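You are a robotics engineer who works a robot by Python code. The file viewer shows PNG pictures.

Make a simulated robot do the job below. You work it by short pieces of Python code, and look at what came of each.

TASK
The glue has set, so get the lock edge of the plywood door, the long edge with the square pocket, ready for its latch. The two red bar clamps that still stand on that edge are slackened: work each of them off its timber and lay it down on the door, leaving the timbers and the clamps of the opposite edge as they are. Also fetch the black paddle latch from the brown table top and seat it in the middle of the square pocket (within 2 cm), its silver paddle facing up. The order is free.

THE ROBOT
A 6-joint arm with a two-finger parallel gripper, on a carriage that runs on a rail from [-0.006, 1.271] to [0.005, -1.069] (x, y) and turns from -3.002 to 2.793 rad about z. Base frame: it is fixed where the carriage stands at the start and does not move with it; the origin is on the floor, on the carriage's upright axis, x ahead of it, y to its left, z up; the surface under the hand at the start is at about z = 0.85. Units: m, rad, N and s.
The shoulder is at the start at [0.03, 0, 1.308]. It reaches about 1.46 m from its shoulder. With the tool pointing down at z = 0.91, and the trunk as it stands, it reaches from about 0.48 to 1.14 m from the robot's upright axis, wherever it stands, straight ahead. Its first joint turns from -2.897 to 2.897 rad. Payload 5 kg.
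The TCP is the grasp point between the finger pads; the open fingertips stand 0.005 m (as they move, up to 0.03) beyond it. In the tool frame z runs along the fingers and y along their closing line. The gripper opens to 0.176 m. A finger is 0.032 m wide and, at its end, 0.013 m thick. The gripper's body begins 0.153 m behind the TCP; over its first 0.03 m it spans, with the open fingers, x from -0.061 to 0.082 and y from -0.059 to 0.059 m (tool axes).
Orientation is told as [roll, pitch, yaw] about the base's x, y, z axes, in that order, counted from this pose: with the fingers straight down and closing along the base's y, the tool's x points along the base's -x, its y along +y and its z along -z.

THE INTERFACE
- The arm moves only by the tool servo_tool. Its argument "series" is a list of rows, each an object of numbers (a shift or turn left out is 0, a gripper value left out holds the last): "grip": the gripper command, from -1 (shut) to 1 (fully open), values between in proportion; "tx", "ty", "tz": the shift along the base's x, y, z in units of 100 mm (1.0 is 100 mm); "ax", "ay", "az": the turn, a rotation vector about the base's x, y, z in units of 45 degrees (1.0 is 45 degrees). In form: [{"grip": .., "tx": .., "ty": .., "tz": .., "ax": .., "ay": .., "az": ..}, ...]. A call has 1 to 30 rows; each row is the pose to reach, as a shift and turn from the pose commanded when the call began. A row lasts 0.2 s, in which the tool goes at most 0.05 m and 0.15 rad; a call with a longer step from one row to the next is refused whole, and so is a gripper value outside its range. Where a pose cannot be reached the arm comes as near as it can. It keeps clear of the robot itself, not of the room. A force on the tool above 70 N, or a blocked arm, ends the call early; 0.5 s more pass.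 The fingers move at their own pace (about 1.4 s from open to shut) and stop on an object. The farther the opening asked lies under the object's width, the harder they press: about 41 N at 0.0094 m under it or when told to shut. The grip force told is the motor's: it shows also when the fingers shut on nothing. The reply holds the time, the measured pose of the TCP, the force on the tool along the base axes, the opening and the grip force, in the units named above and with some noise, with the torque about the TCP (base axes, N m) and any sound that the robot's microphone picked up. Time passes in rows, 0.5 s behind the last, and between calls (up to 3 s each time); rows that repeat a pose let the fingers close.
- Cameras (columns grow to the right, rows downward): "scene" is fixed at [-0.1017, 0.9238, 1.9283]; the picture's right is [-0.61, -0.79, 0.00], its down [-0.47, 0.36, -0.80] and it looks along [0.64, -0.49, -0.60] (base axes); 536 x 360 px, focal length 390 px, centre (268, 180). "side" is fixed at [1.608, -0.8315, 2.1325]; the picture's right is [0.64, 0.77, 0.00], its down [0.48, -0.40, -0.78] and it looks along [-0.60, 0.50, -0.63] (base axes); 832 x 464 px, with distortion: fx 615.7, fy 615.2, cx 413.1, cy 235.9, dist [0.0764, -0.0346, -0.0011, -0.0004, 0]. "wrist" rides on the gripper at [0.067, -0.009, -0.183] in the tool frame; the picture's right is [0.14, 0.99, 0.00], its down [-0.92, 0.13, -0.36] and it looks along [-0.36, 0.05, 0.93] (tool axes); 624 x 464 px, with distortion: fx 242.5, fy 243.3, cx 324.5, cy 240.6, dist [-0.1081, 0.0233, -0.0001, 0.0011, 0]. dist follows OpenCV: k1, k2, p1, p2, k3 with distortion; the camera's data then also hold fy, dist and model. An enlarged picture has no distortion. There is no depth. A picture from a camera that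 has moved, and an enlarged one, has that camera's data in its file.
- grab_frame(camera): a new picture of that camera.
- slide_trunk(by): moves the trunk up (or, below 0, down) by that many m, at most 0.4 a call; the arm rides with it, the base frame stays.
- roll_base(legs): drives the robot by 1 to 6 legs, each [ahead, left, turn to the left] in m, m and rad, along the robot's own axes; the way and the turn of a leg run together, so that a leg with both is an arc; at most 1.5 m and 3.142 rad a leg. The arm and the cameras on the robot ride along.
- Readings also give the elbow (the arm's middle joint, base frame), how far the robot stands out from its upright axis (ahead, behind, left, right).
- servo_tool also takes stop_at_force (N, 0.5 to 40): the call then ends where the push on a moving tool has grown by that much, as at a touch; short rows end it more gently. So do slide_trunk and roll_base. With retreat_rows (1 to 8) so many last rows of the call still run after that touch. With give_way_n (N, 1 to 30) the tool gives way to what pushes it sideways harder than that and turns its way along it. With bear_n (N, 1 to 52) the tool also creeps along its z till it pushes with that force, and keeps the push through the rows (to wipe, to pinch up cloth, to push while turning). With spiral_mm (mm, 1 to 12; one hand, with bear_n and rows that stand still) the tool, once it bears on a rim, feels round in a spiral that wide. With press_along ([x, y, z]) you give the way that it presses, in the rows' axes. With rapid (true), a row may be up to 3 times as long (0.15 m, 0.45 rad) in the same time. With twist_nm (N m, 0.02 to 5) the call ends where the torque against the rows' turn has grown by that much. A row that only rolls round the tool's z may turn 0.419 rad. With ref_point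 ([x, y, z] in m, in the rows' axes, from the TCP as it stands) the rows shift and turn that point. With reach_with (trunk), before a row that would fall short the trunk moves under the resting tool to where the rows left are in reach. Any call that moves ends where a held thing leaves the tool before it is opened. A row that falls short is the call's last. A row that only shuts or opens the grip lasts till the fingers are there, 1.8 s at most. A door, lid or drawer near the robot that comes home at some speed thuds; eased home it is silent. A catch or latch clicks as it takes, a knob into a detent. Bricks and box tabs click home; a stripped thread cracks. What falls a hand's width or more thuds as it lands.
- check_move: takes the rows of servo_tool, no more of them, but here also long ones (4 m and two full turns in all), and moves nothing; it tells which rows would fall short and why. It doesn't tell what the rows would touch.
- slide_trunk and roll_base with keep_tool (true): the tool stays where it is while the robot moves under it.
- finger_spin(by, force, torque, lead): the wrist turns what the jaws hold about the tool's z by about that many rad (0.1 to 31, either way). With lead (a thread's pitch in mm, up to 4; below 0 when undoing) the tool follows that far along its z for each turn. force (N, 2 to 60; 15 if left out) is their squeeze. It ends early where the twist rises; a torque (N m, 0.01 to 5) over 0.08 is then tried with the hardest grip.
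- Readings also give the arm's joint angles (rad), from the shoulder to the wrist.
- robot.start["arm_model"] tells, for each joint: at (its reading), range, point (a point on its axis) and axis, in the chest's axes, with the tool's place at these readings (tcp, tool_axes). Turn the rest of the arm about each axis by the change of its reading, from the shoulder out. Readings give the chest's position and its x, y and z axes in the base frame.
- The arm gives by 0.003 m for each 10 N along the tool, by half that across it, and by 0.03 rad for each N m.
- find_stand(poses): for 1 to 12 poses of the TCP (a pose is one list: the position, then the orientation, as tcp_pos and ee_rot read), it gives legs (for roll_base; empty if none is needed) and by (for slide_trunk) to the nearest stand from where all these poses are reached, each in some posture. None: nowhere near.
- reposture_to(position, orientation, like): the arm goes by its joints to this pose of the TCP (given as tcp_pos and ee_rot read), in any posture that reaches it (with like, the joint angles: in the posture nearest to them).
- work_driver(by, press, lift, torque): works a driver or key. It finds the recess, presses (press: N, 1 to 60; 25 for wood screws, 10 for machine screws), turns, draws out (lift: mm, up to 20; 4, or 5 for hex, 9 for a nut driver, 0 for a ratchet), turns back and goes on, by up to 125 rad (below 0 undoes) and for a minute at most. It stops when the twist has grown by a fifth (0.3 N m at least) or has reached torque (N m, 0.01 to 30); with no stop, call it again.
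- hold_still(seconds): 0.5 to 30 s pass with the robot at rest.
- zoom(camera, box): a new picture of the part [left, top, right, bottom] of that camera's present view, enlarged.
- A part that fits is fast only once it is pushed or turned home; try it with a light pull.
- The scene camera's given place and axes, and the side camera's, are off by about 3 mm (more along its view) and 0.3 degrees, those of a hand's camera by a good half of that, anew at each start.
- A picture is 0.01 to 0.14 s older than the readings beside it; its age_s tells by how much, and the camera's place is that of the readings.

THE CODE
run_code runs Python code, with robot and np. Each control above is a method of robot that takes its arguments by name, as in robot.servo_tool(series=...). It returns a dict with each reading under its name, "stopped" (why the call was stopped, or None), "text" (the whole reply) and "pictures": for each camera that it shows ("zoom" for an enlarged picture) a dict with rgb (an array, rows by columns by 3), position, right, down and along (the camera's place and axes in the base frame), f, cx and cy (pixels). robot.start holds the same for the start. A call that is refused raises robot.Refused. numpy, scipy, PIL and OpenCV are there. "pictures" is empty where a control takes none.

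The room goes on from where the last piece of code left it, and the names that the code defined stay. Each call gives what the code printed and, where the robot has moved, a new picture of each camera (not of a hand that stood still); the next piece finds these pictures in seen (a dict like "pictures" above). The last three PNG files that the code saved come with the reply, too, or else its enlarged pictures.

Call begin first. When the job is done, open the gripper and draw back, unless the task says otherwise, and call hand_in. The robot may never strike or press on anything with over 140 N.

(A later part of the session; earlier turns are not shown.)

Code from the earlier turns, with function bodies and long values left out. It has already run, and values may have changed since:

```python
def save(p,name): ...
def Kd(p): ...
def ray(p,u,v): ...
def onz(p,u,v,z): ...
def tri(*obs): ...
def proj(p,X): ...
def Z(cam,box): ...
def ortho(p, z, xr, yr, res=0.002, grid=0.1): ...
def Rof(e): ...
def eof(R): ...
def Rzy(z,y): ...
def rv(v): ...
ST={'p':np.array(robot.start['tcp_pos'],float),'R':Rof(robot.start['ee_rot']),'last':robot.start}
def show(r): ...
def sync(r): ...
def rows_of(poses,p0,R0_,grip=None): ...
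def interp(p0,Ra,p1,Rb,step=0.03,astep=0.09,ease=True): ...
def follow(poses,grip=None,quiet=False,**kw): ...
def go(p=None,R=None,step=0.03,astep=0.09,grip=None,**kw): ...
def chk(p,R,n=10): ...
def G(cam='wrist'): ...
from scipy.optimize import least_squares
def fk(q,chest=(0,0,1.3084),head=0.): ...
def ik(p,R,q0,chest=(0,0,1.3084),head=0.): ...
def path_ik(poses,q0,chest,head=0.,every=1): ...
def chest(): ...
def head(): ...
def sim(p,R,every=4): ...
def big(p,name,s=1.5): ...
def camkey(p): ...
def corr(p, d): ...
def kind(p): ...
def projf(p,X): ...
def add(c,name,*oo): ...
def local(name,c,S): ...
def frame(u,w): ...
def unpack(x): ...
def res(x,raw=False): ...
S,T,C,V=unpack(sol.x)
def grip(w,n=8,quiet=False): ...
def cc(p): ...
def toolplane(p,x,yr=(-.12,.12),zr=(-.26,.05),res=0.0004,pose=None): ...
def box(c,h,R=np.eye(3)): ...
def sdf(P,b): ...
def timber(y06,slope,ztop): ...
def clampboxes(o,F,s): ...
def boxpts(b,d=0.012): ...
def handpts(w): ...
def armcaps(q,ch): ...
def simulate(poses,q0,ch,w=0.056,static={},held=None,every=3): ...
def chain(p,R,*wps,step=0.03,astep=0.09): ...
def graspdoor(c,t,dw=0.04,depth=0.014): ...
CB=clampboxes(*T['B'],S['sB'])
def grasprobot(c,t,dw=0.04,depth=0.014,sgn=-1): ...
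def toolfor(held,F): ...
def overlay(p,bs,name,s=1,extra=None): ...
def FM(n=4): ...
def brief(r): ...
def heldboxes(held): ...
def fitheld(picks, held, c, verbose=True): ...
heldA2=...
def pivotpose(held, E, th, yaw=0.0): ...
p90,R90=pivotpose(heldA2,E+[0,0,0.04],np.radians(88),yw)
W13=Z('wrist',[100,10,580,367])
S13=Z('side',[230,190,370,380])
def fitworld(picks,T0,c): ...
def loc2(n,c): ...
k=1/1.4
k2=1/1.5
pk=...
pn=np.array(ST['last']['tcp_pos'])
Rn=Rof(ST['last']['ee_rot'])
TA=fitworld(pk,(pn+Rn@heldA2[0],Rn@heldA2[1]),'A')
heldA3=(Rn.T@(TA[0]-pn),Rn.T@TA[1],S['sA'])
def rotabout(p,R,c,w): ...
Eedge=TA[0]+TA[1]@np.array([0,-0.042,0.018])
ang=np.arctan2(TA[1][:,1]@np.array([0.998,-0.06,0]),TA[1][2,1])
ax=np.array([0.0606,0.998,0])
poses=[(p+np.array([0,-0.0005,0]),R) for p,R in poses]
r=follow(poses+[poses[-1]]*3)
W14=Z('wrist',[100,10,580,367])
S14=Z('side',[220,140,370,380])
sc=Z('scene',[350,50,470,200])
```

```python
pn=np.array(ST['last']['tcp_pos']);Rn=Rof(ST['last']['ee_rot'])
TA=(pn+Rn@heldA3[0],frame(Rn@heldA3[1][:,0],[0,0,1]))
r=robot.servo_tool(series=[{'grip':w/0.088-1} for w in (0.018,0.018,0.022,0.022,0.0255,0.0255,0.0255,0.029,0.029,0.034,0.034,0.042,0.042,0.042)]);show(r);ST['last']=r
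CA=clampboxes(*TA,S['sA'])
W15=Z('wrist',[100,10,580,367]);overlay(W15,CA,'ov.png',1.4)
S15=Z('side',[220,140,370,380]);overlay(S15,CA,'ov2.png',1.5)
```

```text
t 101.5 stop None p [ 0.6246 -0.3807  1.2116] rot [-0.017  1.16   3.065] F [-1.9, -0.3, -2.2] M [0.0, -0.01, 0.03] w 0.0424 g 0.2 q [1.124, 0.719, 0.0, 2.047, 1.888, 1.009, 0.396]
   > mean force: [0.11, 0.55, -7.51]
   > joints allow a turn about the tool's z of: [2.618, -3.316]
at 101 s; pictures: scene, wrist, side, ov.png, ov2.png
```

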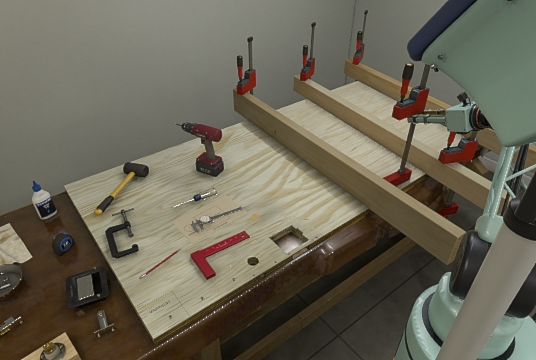

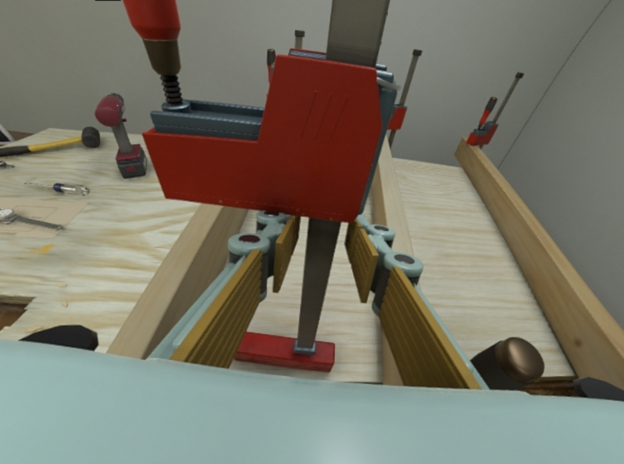

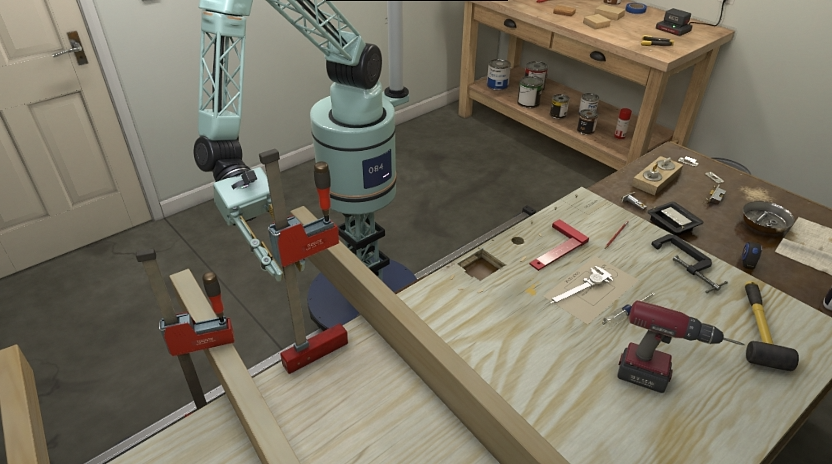

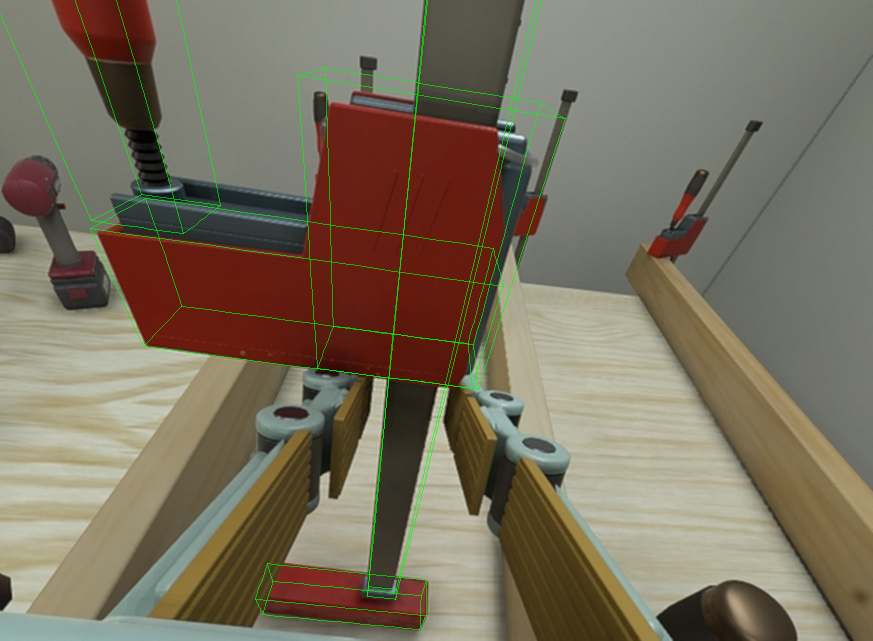

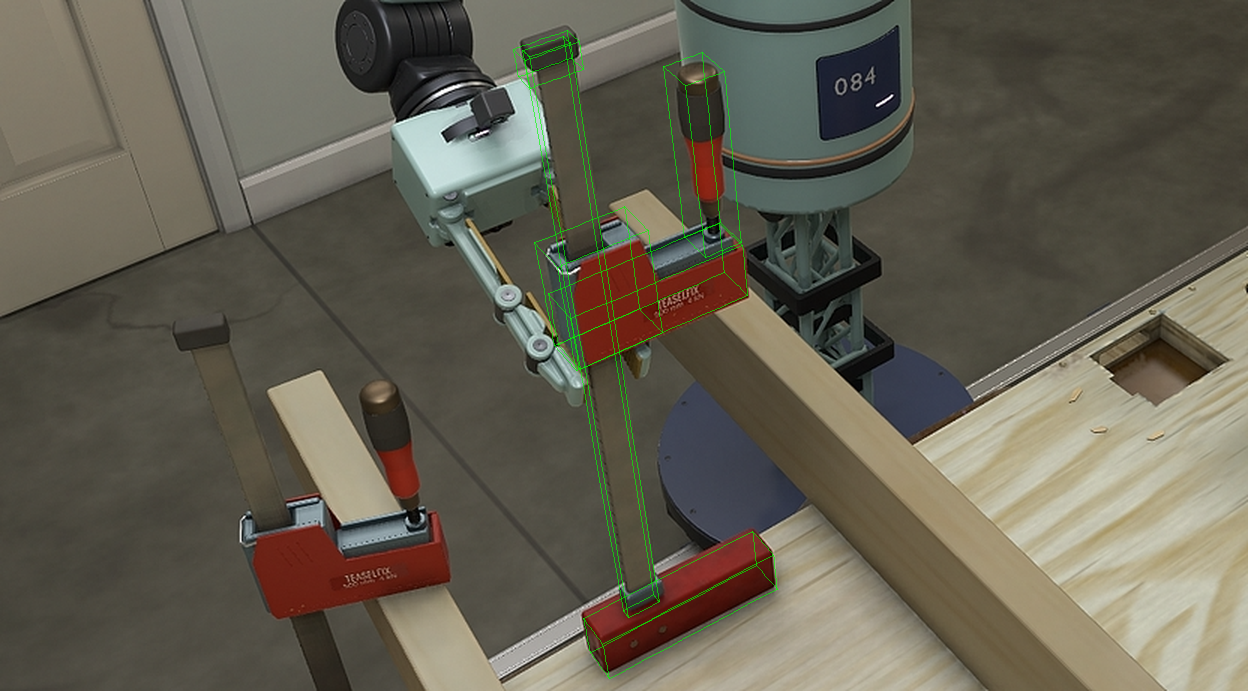

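```python
r=robot.hold_still(seconds=0.6);brief(r)
for k in range(3):
    p=ST['p'].copy()
    r=follow([(p+np.array([-0.0003,0,-0.001])*j,ST['R']) for j in (1,2,3,3,3,3)],quiet=True);brief(r)
W15=Z('wrist',[100,10,580,367]);overlay(W15,CA,'ov.png',1.4)
S15=Z('side',[220,140,370,380]);overlay(S15,CA,'ov2.png',1.5)
```

```text
p [ 0.6246 -0.3806  1.2115] F [-1.2, -1.12, -1.02] M [-0.06, -0.01, 0.0] w 0.0424 
p [ 0.6264 -0.3804  1.2059] F [0.05, 0.04, -0.01] M [0.0, -0.04, -0.02] w 0.0424 
p [ 0.6243 -0.3807  1.203 ] F [0.1, -0.11, 0.17] M [-0.02, -0.03, 0.02] w 0.0424 
p [ 0.6233 -0.3796  1.2005] F [0.19, -0.26, 0.08] M [0.0, -0.01, 0.03] w 0.0424
at 106 s; pictures: scene, wrist, side, ov.png, ov2.png
```

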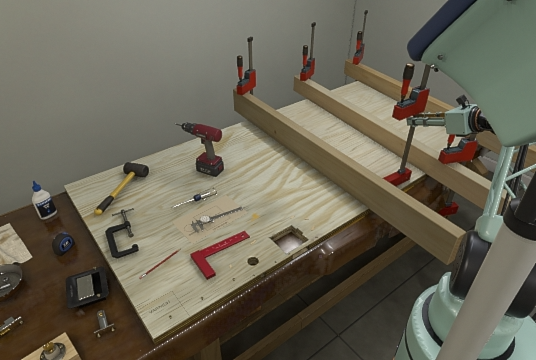

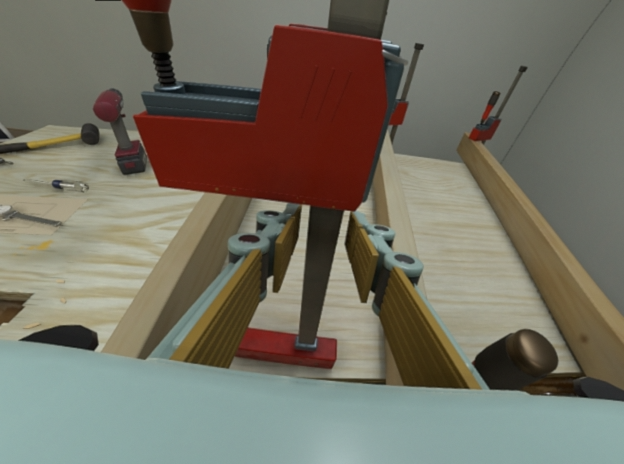

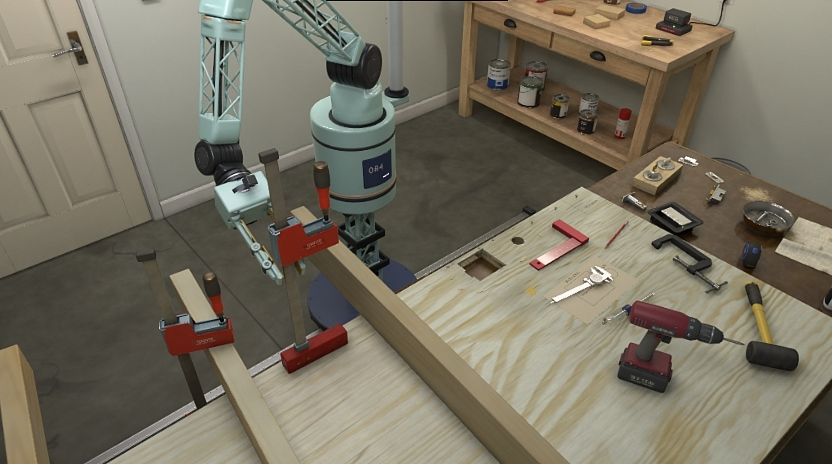

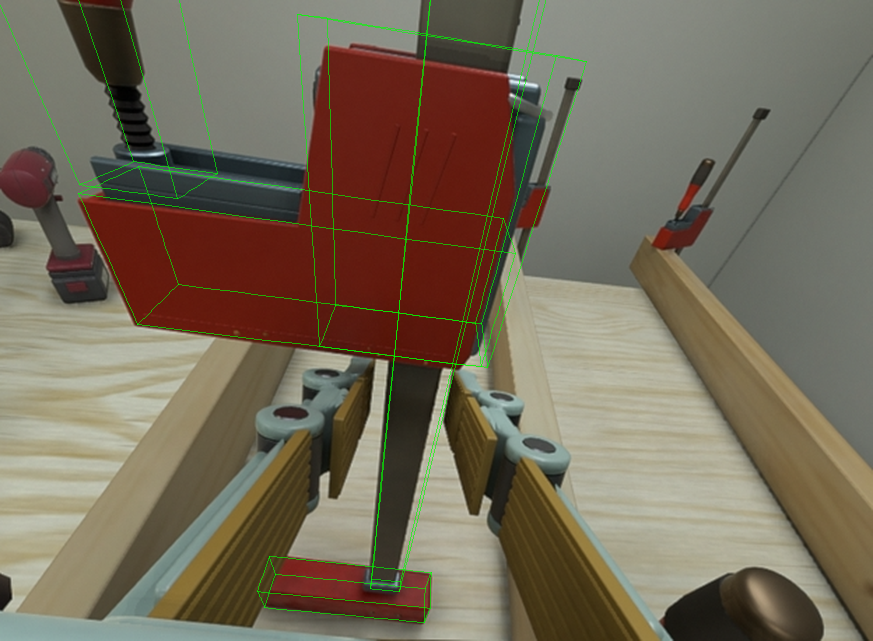

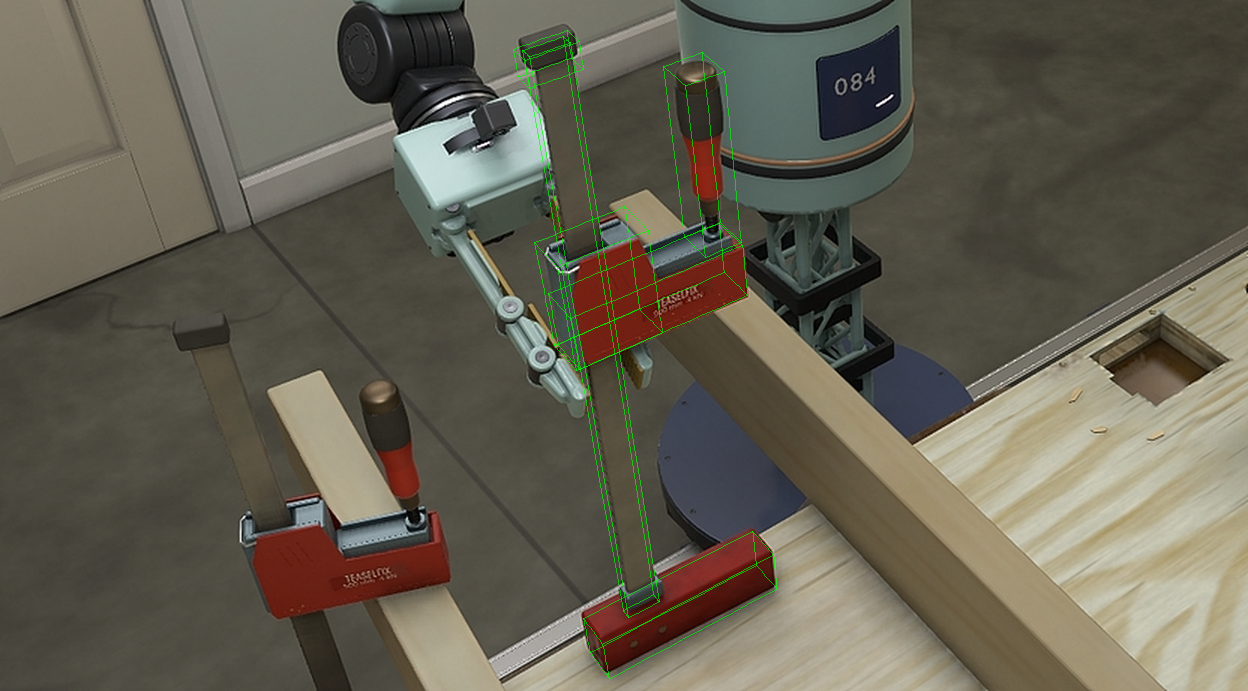

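```python
def graspjaw(To,F,s,t,dw=0.026,nn=-0.003,uc=0.0495):
    u,w,n=F.T;z=n*np.cos(t)-w*np.sin(t)
    return To+u*uc+w*(s+dw)+n*nn,Rzy(z,-u)
pj,Rj=graspjaw(TA[0],TA[1],S['sA'],np.radians(5));print(pj,TA)
nA=TA[1][:,2];uA=TA[1][:,0]
heldA4=(Rj.T@(TA[0]-pj),Rj.T@TA[1],S['sA'])
poses=chain(ST['p'],ST['R'],(ST['p']-0.075*nA,None),(pj-0.07*nA,Rj),step=0.015,astep=0.05)
q=simulate(poses,ST['last']['joint angles'],chest(),w=0.042,static={'cA':CA,'cB':CB},every=3)
q=simulate(chain(pj-0.07*nA,Rj,(pj,None)),q,chest(),w=0.176,static={'cA':CA,'cB':CB},every=2)
Eedge=TA[0]+TA[1]@np.array([0,-0.042,0.018]);print(Eedge)
for cy in (0.08,0.0):
    print(cy);q2=q
    for yy in np.linspace(0.25,cy,8): q2,e=ik(pj,Rj,q2,(0,yy,1.309))
    simulate([rotabout(pj,Rj,Eedge,uA*np.radians(t)) for t in range(0,91,6)],q2,(0,cy,1.309),w=0.149,static={'cB':CB},held=heldA4,every=1)
```

```text
[ 0.6375 -0.3351  1.2601] (array([ 0.6377, -0.3847,  0.9302]), array([[ 0.0575,  0.    ,  0.9983],
       [ 0.9983,  0.    , -0.0575],
       [ 0.    ,  1.    ,  0.    ]]))
0 [ 0.619 -0.38   1.199] [1.13 0.73 2.05 1.89 1.01 0.39] dq0.01  fing-cA:2 fing-cB:80 body-cB:102 body-cA:108
3 [ 0.579 -0.377  1.199] [1.19 0.72 2.09 1.85 1.04 0.36] dq0.02  fing-cA:22 fing-cB:79 body-cB:132 body-cA:148
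6 [ 0.549 -0.375  1.199] [1.23 0.71 2.12 1.82 1.05 0.34] dq0.01  fing-cA:50 fing-cB:79 body-cB:155 body-cA:178
9 [ 0.554 -0.363  1.217] [1.23 0.72 2.16 1.87 1.16 0.28] dq0.05  fing-cA:37 fing-cB:92 body-cB:162 body-cA:186
12 [ 0.562 -0.344  1.243] [1.23 0.74 2.2  1.93 1.31 0.19] dq0.05  fing-cA:29 fing-cB:115 body-cB:169 body-cA:196
15 [ 0.568 -0.331  1.26 ] [1.22 0.76 2.23 1.97 1.42 0.14] dq0.02  fing-cA:26 fing-cB:132 body-cB:172 body-cA:201
0 [ 0.575 -0.332  1.26 ] [1.2  0.76 2.22 1.98 1.42 0.15] dq0.01  fing-cA:42 fing-cB:73 body-cB:167 body-cA:193
2 [ 0.614 -0.334  1.26 ] [1.15 0.77 2.18 2.03 1.4  0.17] dq0.03  fing-cA:12 fing-cB:76 body-cB:142 body-cA:154
4 [ 0.638 -0.335  1.26 ] [1.11 0.77 2.16 2.06 1.38 0.19] dq0.01  fing-cA:12 fing-cB:77 body-cB:130 body-cA:131
[ 0.6556 -0.3858  0.8882]
0.08
0 [ 0.638 -0.335  1.26 ] [ 0.96  0.73  2.47  2.24  1.52 -0.05] dq0.00  clamp-door:-6 clamp-tA:76 fing-cB:87 clamp-tB:102
1 [ 0.676 -0.337  1.26 ] [0.89 0.67 2.41 2.3  1.34 0.05] dq0.18  clamp-door:-6 clamp-tA:76 fing-cB:102 clamp-tB:102
2 [ 0.715 -0.34   1.256] [0.83 0.63 2.34 2.32 1.15 0.13] dq0.19  clamp-door:-6 clamp-tA:76 clamp-tB:102 fing-cB:118
3 [ 0.753 -0.342  1.248] [0.77 0.6  2.25 2.32 0.96 0.22] dq0.19  clamp-door:-6 clamp-tA:76 clamp-tB:103 clamp-cB:121
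4 [ 0.79  -0.344  1.237] [0.71 0.6  2.16 2.29 0.79 0.33] dq0.18  clamp-door:-5 clamp-tA:76 clamp-tB:103 clamp-cB:124
5 [ 0.826 -0.346  1.221] [0.66 0.62 2.06 2.2  0.62 0.46] dq0.17  clamp-door:-5 clamp-tA:76 clamp-tB:103 clamp-cB:127
6 [ 0.86  -0.348  1.201] [0.62 0.65 1.95 2.04 0.47 0.66] dq0.20  clamp-door:-5 clamp-tA:76 clamp-tB:103 clamp-cB:129
7 [ 0.891 -0.35   1.179] [0.58 0.69 1.83 1.74 0.35 0.99] dq0.33  clamp-door:-5 clamp-tA:76 clamp-tB:103 clamp-cB:131
8 [ 0.92  -0.351  1.153] [0.55 0.75 1.71 1.25 0.3  1.51] dq0.51  clamp-door:-4 clamp-tA:76 clamp-tB:103 fing-tA:117
9 [ 0.947 -0.353  1.124] [0.52 0.81 1.58 0.74 0.34 2.03] dq0.52  clamp-door:-4 clamp-tA:76 fing-tA:94 clamp-tB:103
10 [ 0.97  -0.354  1.092] [0.49 0.89 1.44 0.42 0.45 2.36] dq0.34  clamp-door:-4 fing-tA:73 clamp-tA:76 clamp-tB:103
11 [ 0.989 -0.355  1.059] [0.47 0.97 1.29 0.24 0.59 2.55] dq0.19  clamp-door:-3 fing-tA:60 clamp-tA:76 clamp-tB:103
12 [ 1.005 -0.356  1.023] [0.45 1.06 1.13 0.13 0.74 2.67] dq0.16  clamp-door:-3 fing-tA:47 clamp-tA:75 clamp-tB:104
13 [ 1.017 -0.357  0.986] [0.43 1.17 0.94 0.06 0.92 2.74] dq0.18  clamp-door:-3 fing-tA:47 clamp-tA:75 fing-door:79
14 [ 1.026 -0.357  0.948] [0.42 1.3  0.72 0.01 1.11 2.78] dq0.23  clamp-door:-2 fing-door:43 fing-tA:47 clamp-tA:75
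15 [ 1.03  -0.358  0.909] [ 0.4   1.5   0.31 -0.03  1.41  2.8 ] dq0.40  clamp-door:-2 fing-door:3 fing-tA:47 clamp-tA:75
0.0
0 [ 0.638 -0.335  1.26 ] [ 0.87  0.74  2.57  2.3   1.59 -0.12] dq0.00 ERR0.015 clamp-door:-6 clamp-tA:76 fing-cB:87 arm-tA:88
1 [ 0.676 -0.337  1.26 ] [ 0.78  0.66  2.54  2.42  1.42 -0.04] dq0.17  clamp-door:-6 clamp-tA:76 arm-tA:88 fing-cB:102
2 [ 0.715 -0.34   1.256] [0.72 0.6  2.46 2.46 1.21 0.05] dq0.21  clamp-door:-6 clamp-tA:76 arm-tA:88 clamp-tB:102
3 [ 0.753 -0.342  1.248] [0.66 0.57 2.37 2.48 1.01 0.13] dq0.20  clamp-door:-6 clamp-tA:76 arm-tA:88 clamp-tB:103
4 [ 0.79  -0.344  1.237] [0.61 0.57 2.27 2.46 0.81 0.22] dq0.19  clamp-door:-5 clamp-tA:76 arm-tA:88 clamp-tB:103
5 [ 0.826 -0.346  1.221] [0.56 0.58 2.16 2.4  0.63 0.33] dq0.18  clamp-door:-5 clamp-tA:76 arm-tA:88 clamp-tB:103
6 [ 0.86  -0.348  1.201] [0.52 0.61 2.05 2.28 0.46 0.49] dq0.17  clamp-door:-5 clamp-tA:76 arm-tA:88 clamp-tB:103
7 [ 0.891 -0.35   1.179] [0.49 0.65 1.93 2.02 0.32 0.77] dq0.29  clamp-door:-5 clamp-tA:76 arm-tA:88 clamp-tB:103
8 [ 0.92  -0.351  1.153] [0.46 0.71 1.81 1.48 0.24 1.33] dq0.56  clamp-door:-4 clamp-tA:76 arm-tA:88 clamp-tB:103
9 [ 0.947 -0.353  1.124] [0.43 0.77 1.68 0.81 0.26 2.02] dq0.69  clamp-door:-4 clamp-tA:76 arm-tA:88 fing-tA:94
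10 [ 0.97  -0.354  1.092] [0.41 0.85 1.54 0.41 0.37 2.43] dq0.41  clamp-door:-4 fing-tA:73 clamp-tA:76 arm-tA:88
11 [ 0.989 -0.355  1.059] [0.39 0.93 1.4  0.22 0.51 2.64] dq0.20  clamp-door:-3 fing-tA:60 clamp-tA:76 arm-tA:88
12 [ 1.005 -0.356  1.023] [0.37 1.02 1.25 0.11 0.67 2.74] dq0.15  clamp-door:-3 fing-tA:47 clamp-tA:75 arm-tA:88
13 [ 1.017 -0.357  0.986] [0.36 1.11 1.08 0.05 0.83 2.81] dq0.17  clamp-door:-3 fing-tA:47 clamp-tA:75 fing-door:79
14 [ 1.026 -0.357  0.948] [0.35 1.23 0.89 0.01 1.01 2.85] dq0.19  clamp-door:-2 fing-door:43 fing-tA:47 clamp-tA:75
15 [ 1.03  -0.358  0.909] [ 0.34  1.36  0.65 -0.03  1.22  2.87] dq0.24  clamp-door:-2 fing-door:3 fing-tA:47 clamp-tA:75
at 106 s; pictures: none, as the robot has not moved
```

```python
poses=chain(ST['p'],ST['R'],(ST['p']-0.075*nA+[0,0,-0.003],None),(pj-0.075*nA,Rj),step=0.015,astep=0.05)
r=follow(poses)
r=grip(0.176,6)
r=go(pj-0.035*nA,step=0.012)
W16=Z('wrist',[100,60,560,402]);overlay(W16,CA,'ov.png',1.6)
S16=Z('side',[220,140,380,300]);overlay(S16,CA,'ov2.png',1.3)
```

```text
t 109.8 stop None p [ 0.5629 -0.3306  1.2615] rot [0.05  1.48  3.133] F [-0.9, -0.1, 0.1] M [0.0, 0.0, 0.04] w 0.0424 g 0.1 q [1.22, 0.757, 0.0, 2.231, 1.962, 1.422, 0.138]
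   > joints allow a turn about the tool's z of: [2.793, -3.142]
t 112.1 stop None p [ 0.5627 -0.3308  1.2616] rot [0.052 1.484 3.136] F [-0.5, 0.1, 0.1] M [0.02, 0.01, 0.02] w 0.1762 g 0.1 q [1.222, 0.759, 0.0, 2.231, 1.96, 1.424, 0.138]
   > mean force: [-0.13, 0.06, 0.04]
   > joints allow a turn about the tool's z of: [2.793, -3.142]
t 113.6 stop None p [ 0.6026 -0.3325  1.26  ] rot [0.048 1.484 3.133] F [-0.4, -0.8, -0.3] M [-0.03, -0.04, 0.04] w 0.1762 g 0.1 q [1.162, 0.766, 0.0, 2.192, 2.012, 1.403, 0.161]
   > joints allow a turn about the tool's z of: [2.793, -3.142]
at 114 s; pictures: scene, wrist, side, ov.png, ov2.png
```

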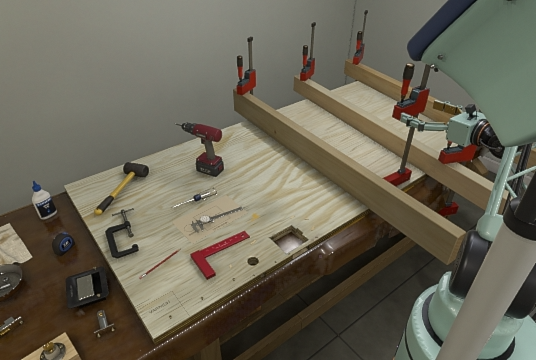

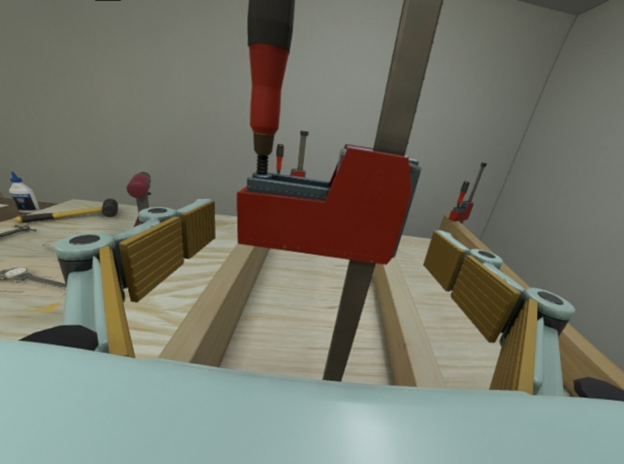

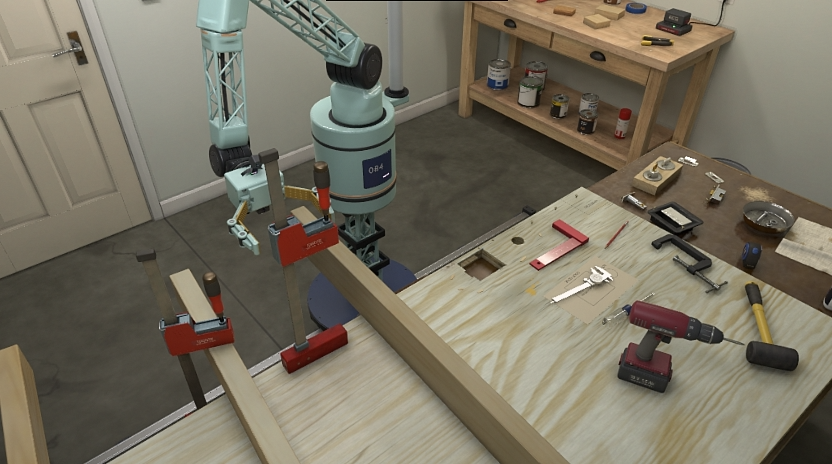

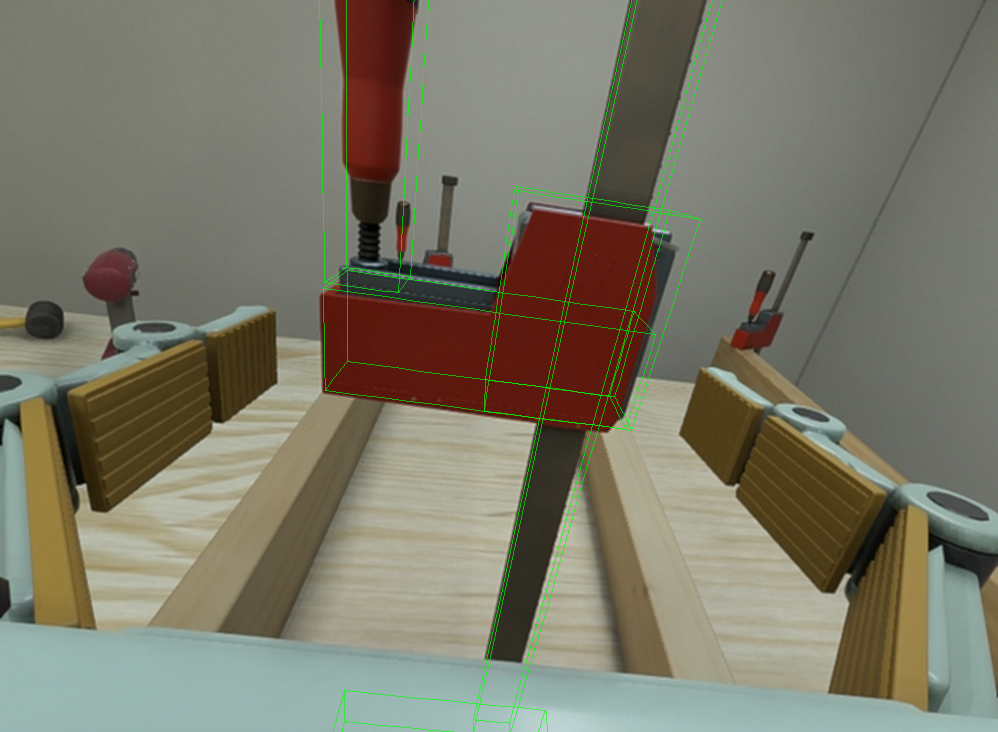

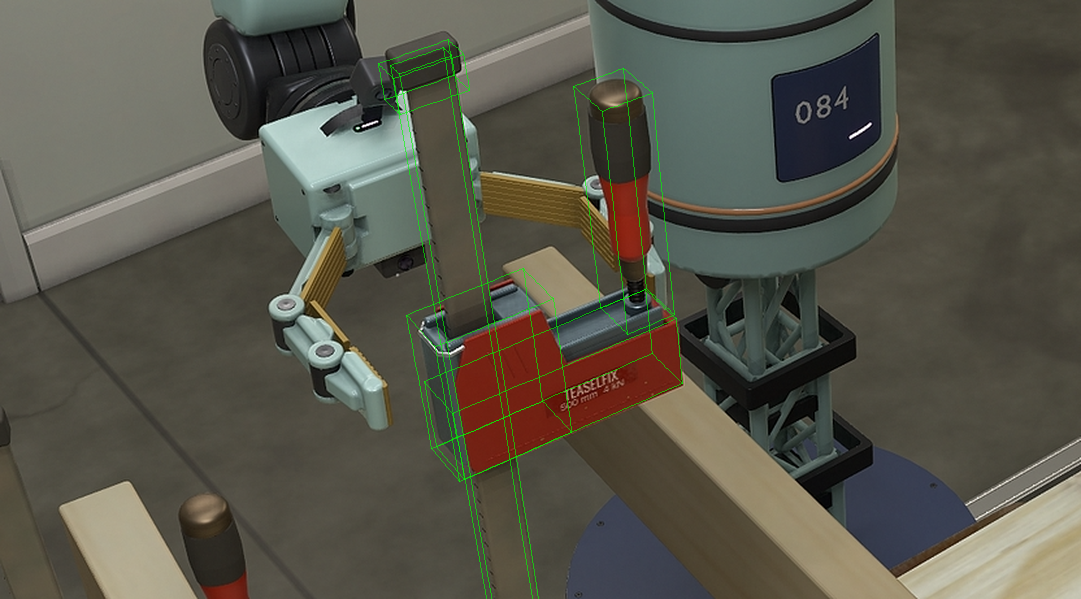

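```python
pj,Rj=graspjaw(TA[0],TA[1],S['sA'],np.radians(5),dw=0.028,nn=-0.002,uc=0.0505)
r=go(pj,step=0.008,quiet=True);brief(r)
if np.linalg.norm(r['contact_force'])<2.5:
    r=robot.servo_tool(series=[{'grip':w/0.088-1} for w in (0.168,0.160,0.155,0.151,0.147,0.143,0.139,0.134,0.12,0,0,0)]);show(r);ST['last']=r
    r=FM();brief(r)
heldA4=(Rj.T@(TA[0]-pj),Rj.T@TA[1],S['sA'])
W17=Z('wrist',[100,60,560,402]);overlay(W17,CA,'ov.png',1.6)
S17=Z('side',[240,180,380,290]);overlay(S17,CA,'ov2.png',1.3)
```

```text
p [ 0.6386 -0.3343  1.2637] F [-0.3, -0.7, -0.8] M [0.02, -0.02, 0.02] w 0.1762 
t 119.1 stop None p [ 0.6401 -0.3337  1.2631] rot [0.033 1.48  3.116] F [0.9, 4.0, 0.3] M [-0.18, -0.67, 0.18] w 0.1479 g 38.9 q [1.108, 0.77, 0.0, 2.162, 2.066, 1.381, 0.182]
   > mean force: [0.07, 2.72, 0.06]
   > joints allow a turn about the tool's z of: [2.793, -3.142]
p [ 0.6401 -0.3338  1.2631] F [0.21, 4.5, 0.01] M [-0.22, -0.61, 0.0] w 0.1479
at 120 s; pictures: scene, wrist, side, ov.png, ov2.png
```

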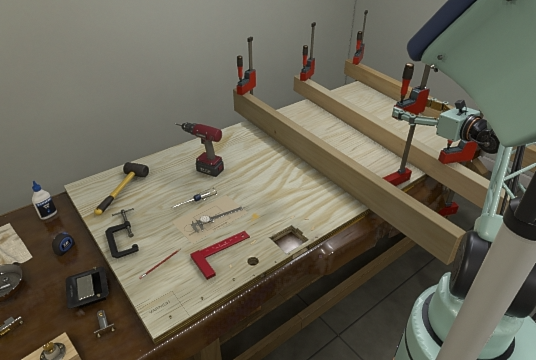

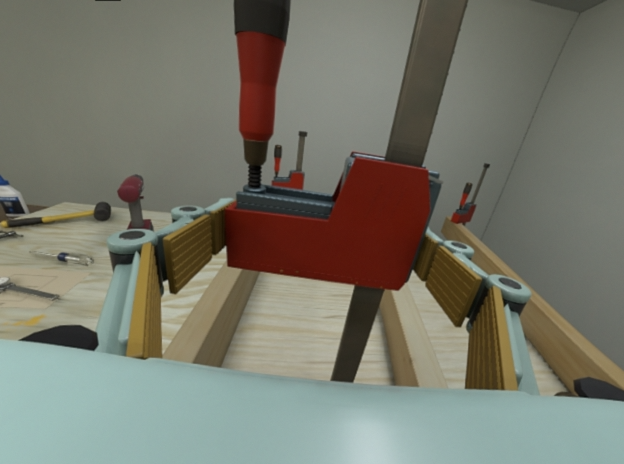

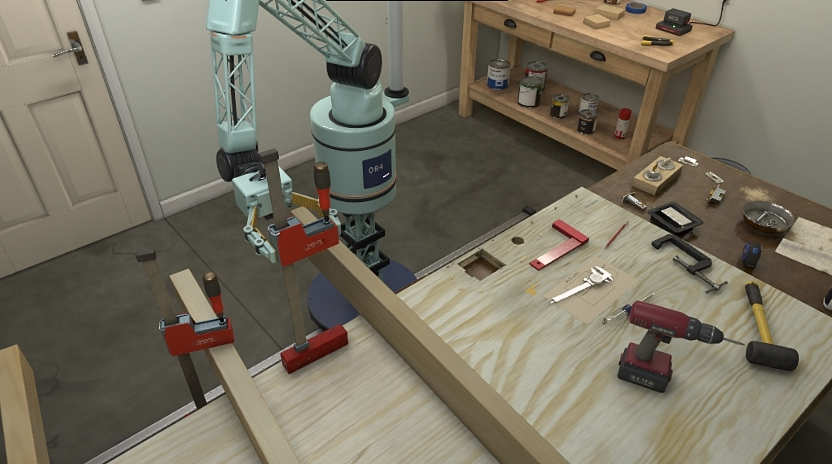

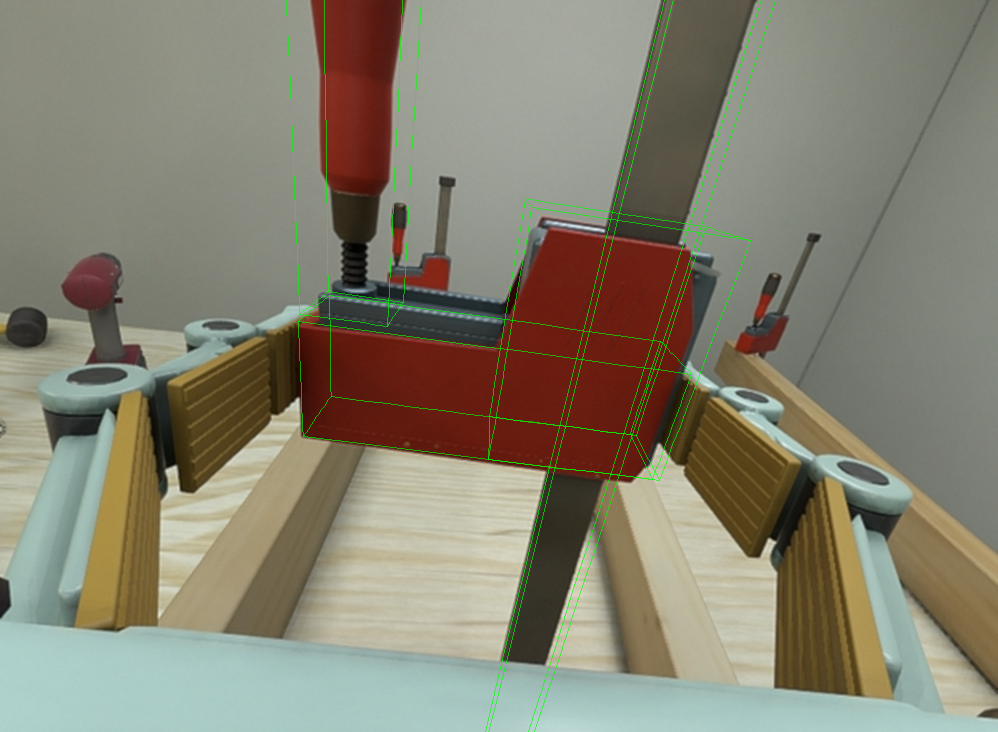

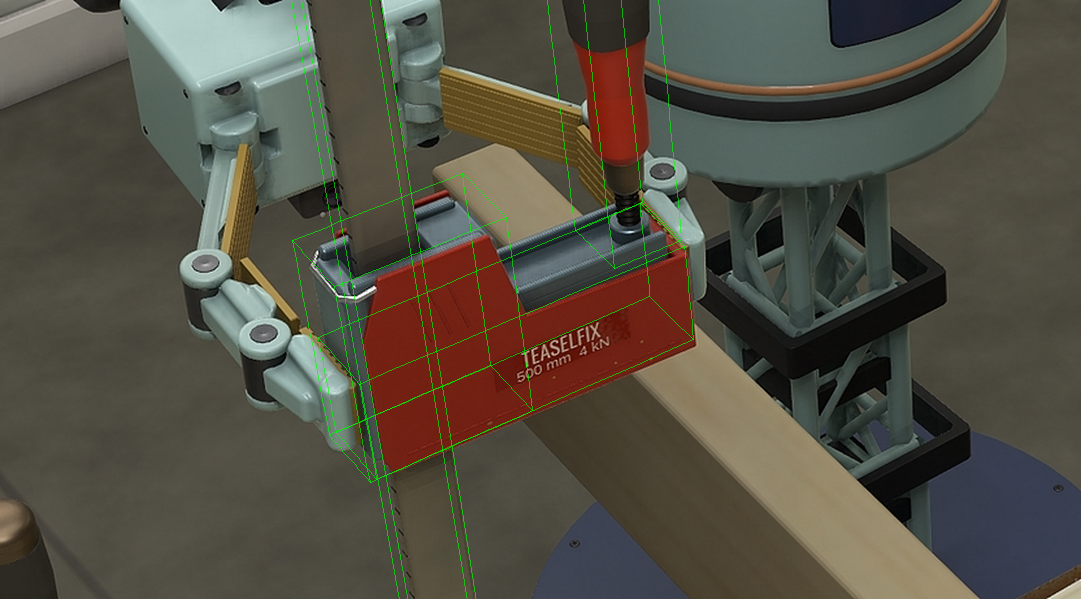

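```python
pj=pj+0.0015*uA
Eedge=TA[0]+TA[1]@np.array([0,-0.041,0.018])
def piv(t): return rotabout(pj,Rj,Eedge,uA*np.radians(t))
def pivto(t0,t1,d=1.5,dz=0):
    n=int(abs(t1-t0)/d);ps=[piv(t) for t in np.linspace(t0,t1,n+1)[1:]];ps=[(p+[0,0,dz],R) for p,R in ps]
    r=follow(ps+[ps[-1]]*3,quiet=True);print(t1,end=' ');brief(r);return r
pivto(0,9);r=pivto(9,21)
W18=Z('wrist',[100,60,560,402]);overlay(W18,heldboxes(heldA4),'ov.png',1.3)
S18=Z('side',[220,150,400,390]);overlay(S18,heldboxes(heldA4),'ov2.png',1.3)
```

```text
9 p [ 0.6972 -0.3383  1.2621] F [1.08, -1.92, 1.5] M [0.98, 0.71, 0.88] w 0.1479 
21 p [ 0.7738 -0.3417  1.2437] F [2.84, -3.91, 0.22] M [0.11, 0.48, 0.23] w 0.1479
at 124 s; pictures: scene, wrist, side, ov.png, ov2.png
```

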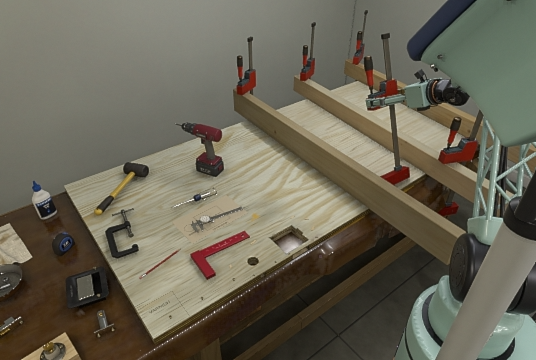

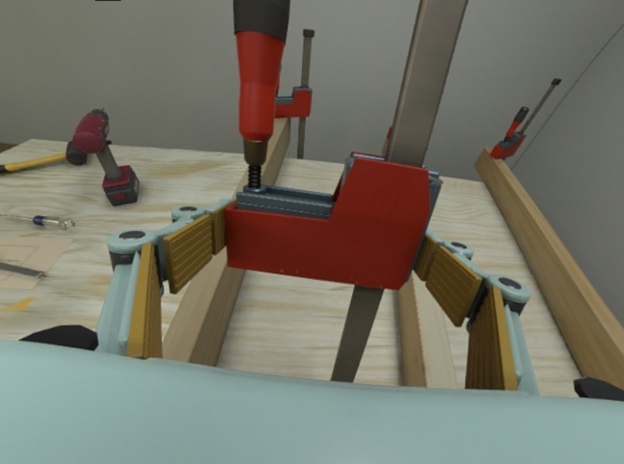

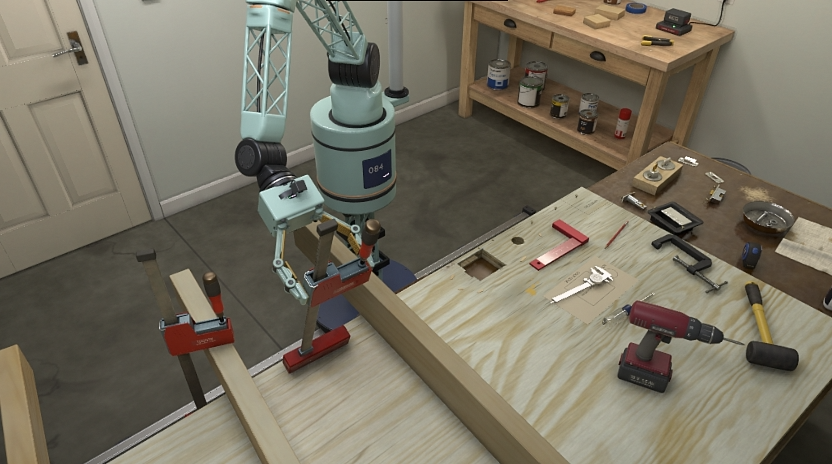

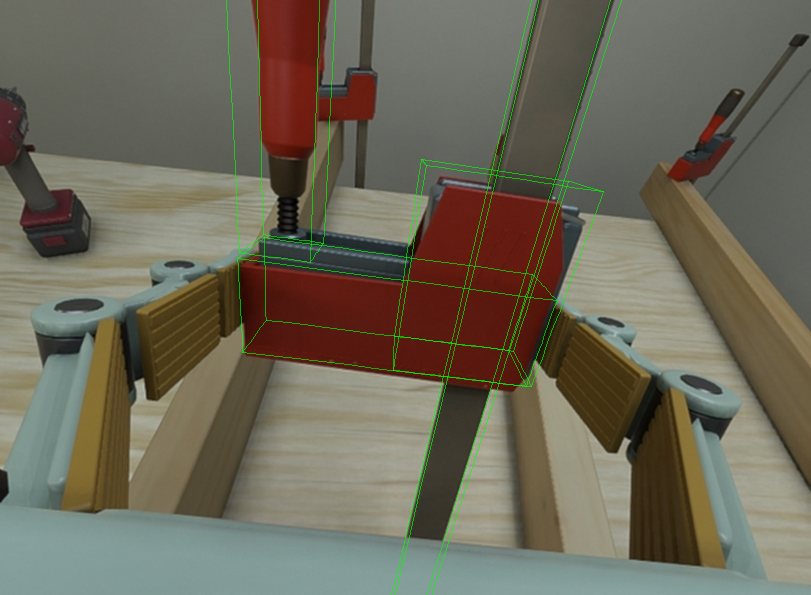

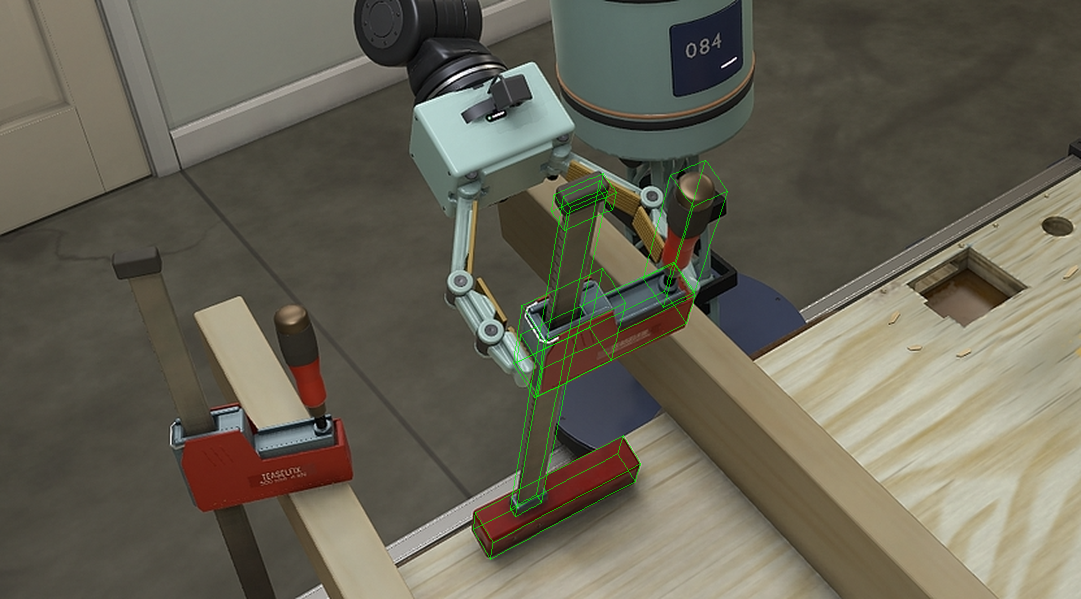

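```python
pj=pj-0.001*uA
r=pivto(21,30)
pc,Rc=ST['p'].copy(),ST['R'].copy()
r=robot.roll_base(legs=[[0,-0.23,0]],keep_tool=True);show(r);print(r['robot x, y, heading'],r['chest position']);ST['last']=r
print('cmd before',pc,eof(Rc))
r=FM();brief(r);print(r['ee_rot'])
W18=Z('wrist',[100,60,560,402]);overlay(W18,heldboxes(heldA4),'ov.png',1.3)
S18=Z('side',[230,190,420,400]);overlay(S18,heldboxes(heldA4),'ov2.png',1.3)
```

```text
30 p [ 0.8284 -0.3455  1.2205] F [3.8, -0.93, 0.04] M [-0.15, 0.5, -0.32] w 0.1479 
t 131.6 stop None p [ 0.8294 -0.3429  1.22  ] rot [-0.008  0.952  3.081] F [-0.2, 0.9, -9.8] M [0.86, 0.2, -0.2] w 0.1479 g 38.9 q [0.583, 0.588, 0.0, 2.129, 2.339, 0.614, 0.379]
[-0.0002, 0.0185, -0.002] [-0.0, 0.0193, 1.3068]
cmd before [ 0.8274 -0.3446  1.2222] [0.     0.9599 3.0841]
p [ 0.8295 -0.3428  1.2187] F [2.09, 0.1, -1.77] M [-0.31, -0.44, 0.26] w 0.1479 
[-0.009, 0.951, 3.084]
at 133 s; pictures: scene, wrist, side, ov.png, ov2.png
```

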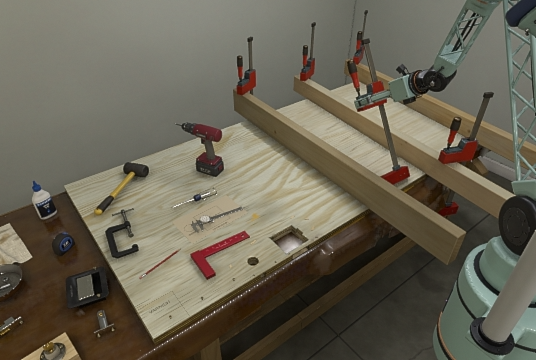

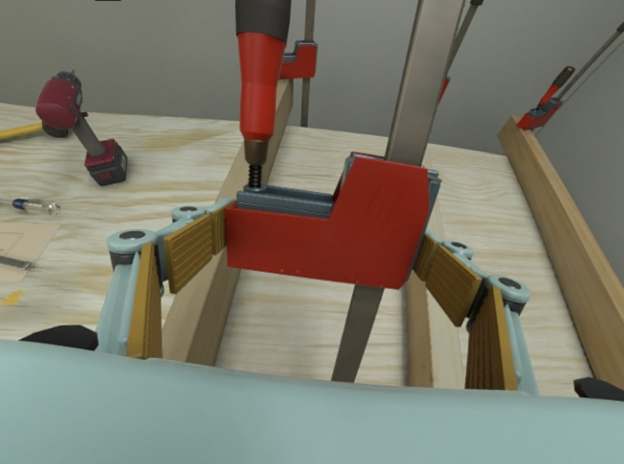

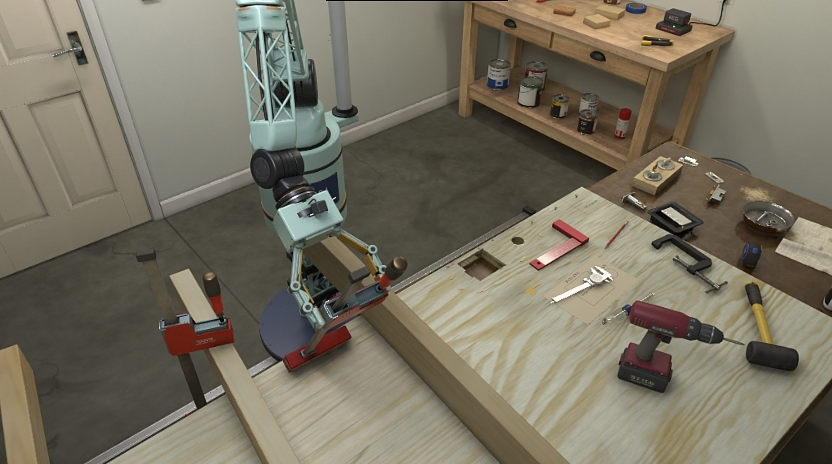

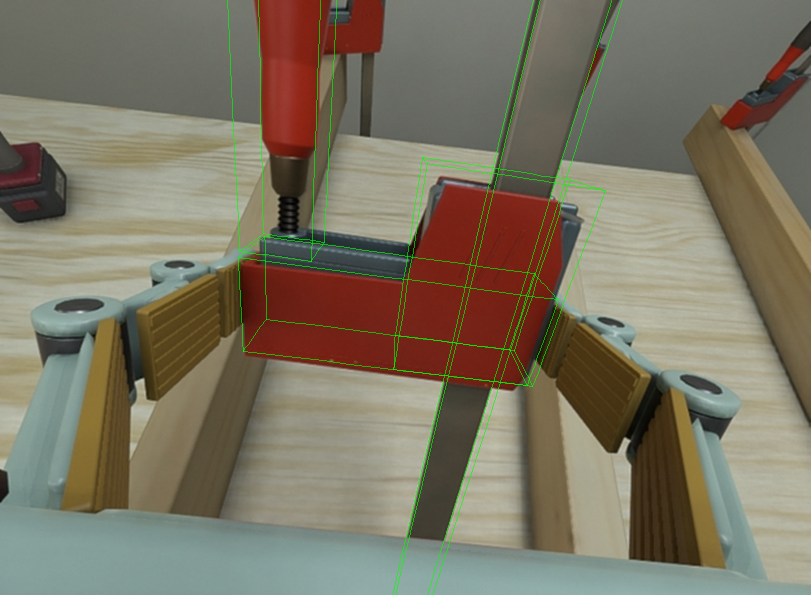

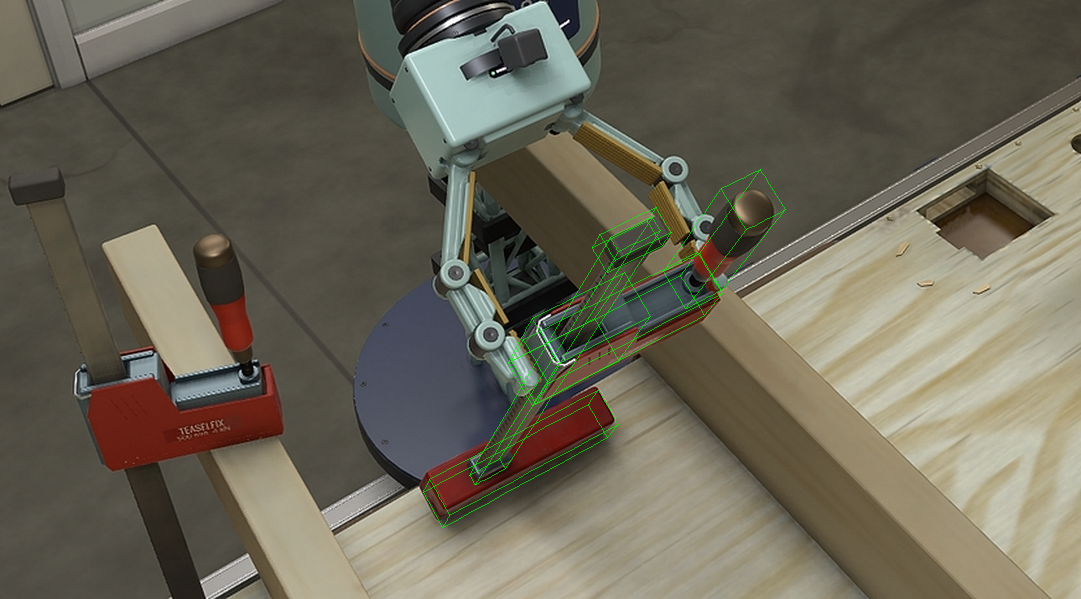

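```python
ST['p']=pc+np.array([0.001,0.002,-0.001])
r=pivto(30,42,1.2)
r=pivto(42,54,0.6)
r=pivto(54,66,1.0)
r=pivto(66,80,1.3);show(r)
W18=Z('wrist',[100,60,560,402]);overlay(W18,heldboxes(heldA4),'ov.png',1.3)
S18=Z('side',[230,260,560,464]);overlay(S18,heldboxes(heldA4),'ov2.png',1.3)
```

```text
42 p [ 0.8924 -0.3496  1.1756] F [-0.83, 0.48, -6.16] M [-0.54, -0.49, 0.05] w 0.1479 
54 p [ 0.9493 -0.352   1.12  ] F [-0.45, 0.2, -6.52] M [0.57, -0.62, 0.49] w 0.1479 
66 p [ 0.9927 -0.3542  1.0543] F [-0.07, 0.23, -6.36] M [-0.75, 0.57, -0.04] w 0.1479 
80 p [ 1.023 -0.357  0.968] F [0.44, 0.44, -6.68] M [0.17, -0.49, -0.3] w 0.1479 
t 146.4 stop None p [ 1.023 -0.357  0.968] rot [-0.005  0.08   3.077] F [0.7, 1.2, -8.2] M [0.17, -0.49, -0.3] w 0.1479 g 39.1 q [0.37, 1.171, 0.0, 0.976, 0.035, 0.918, 2.815]
   > mean force: [0.44, 0.44, -6.68]
   > joints allow a turn about the tool's z of: [0.175, -5.76]
at 146 s; pictures: scene, wrist, side, ov.png, ov2.png
```

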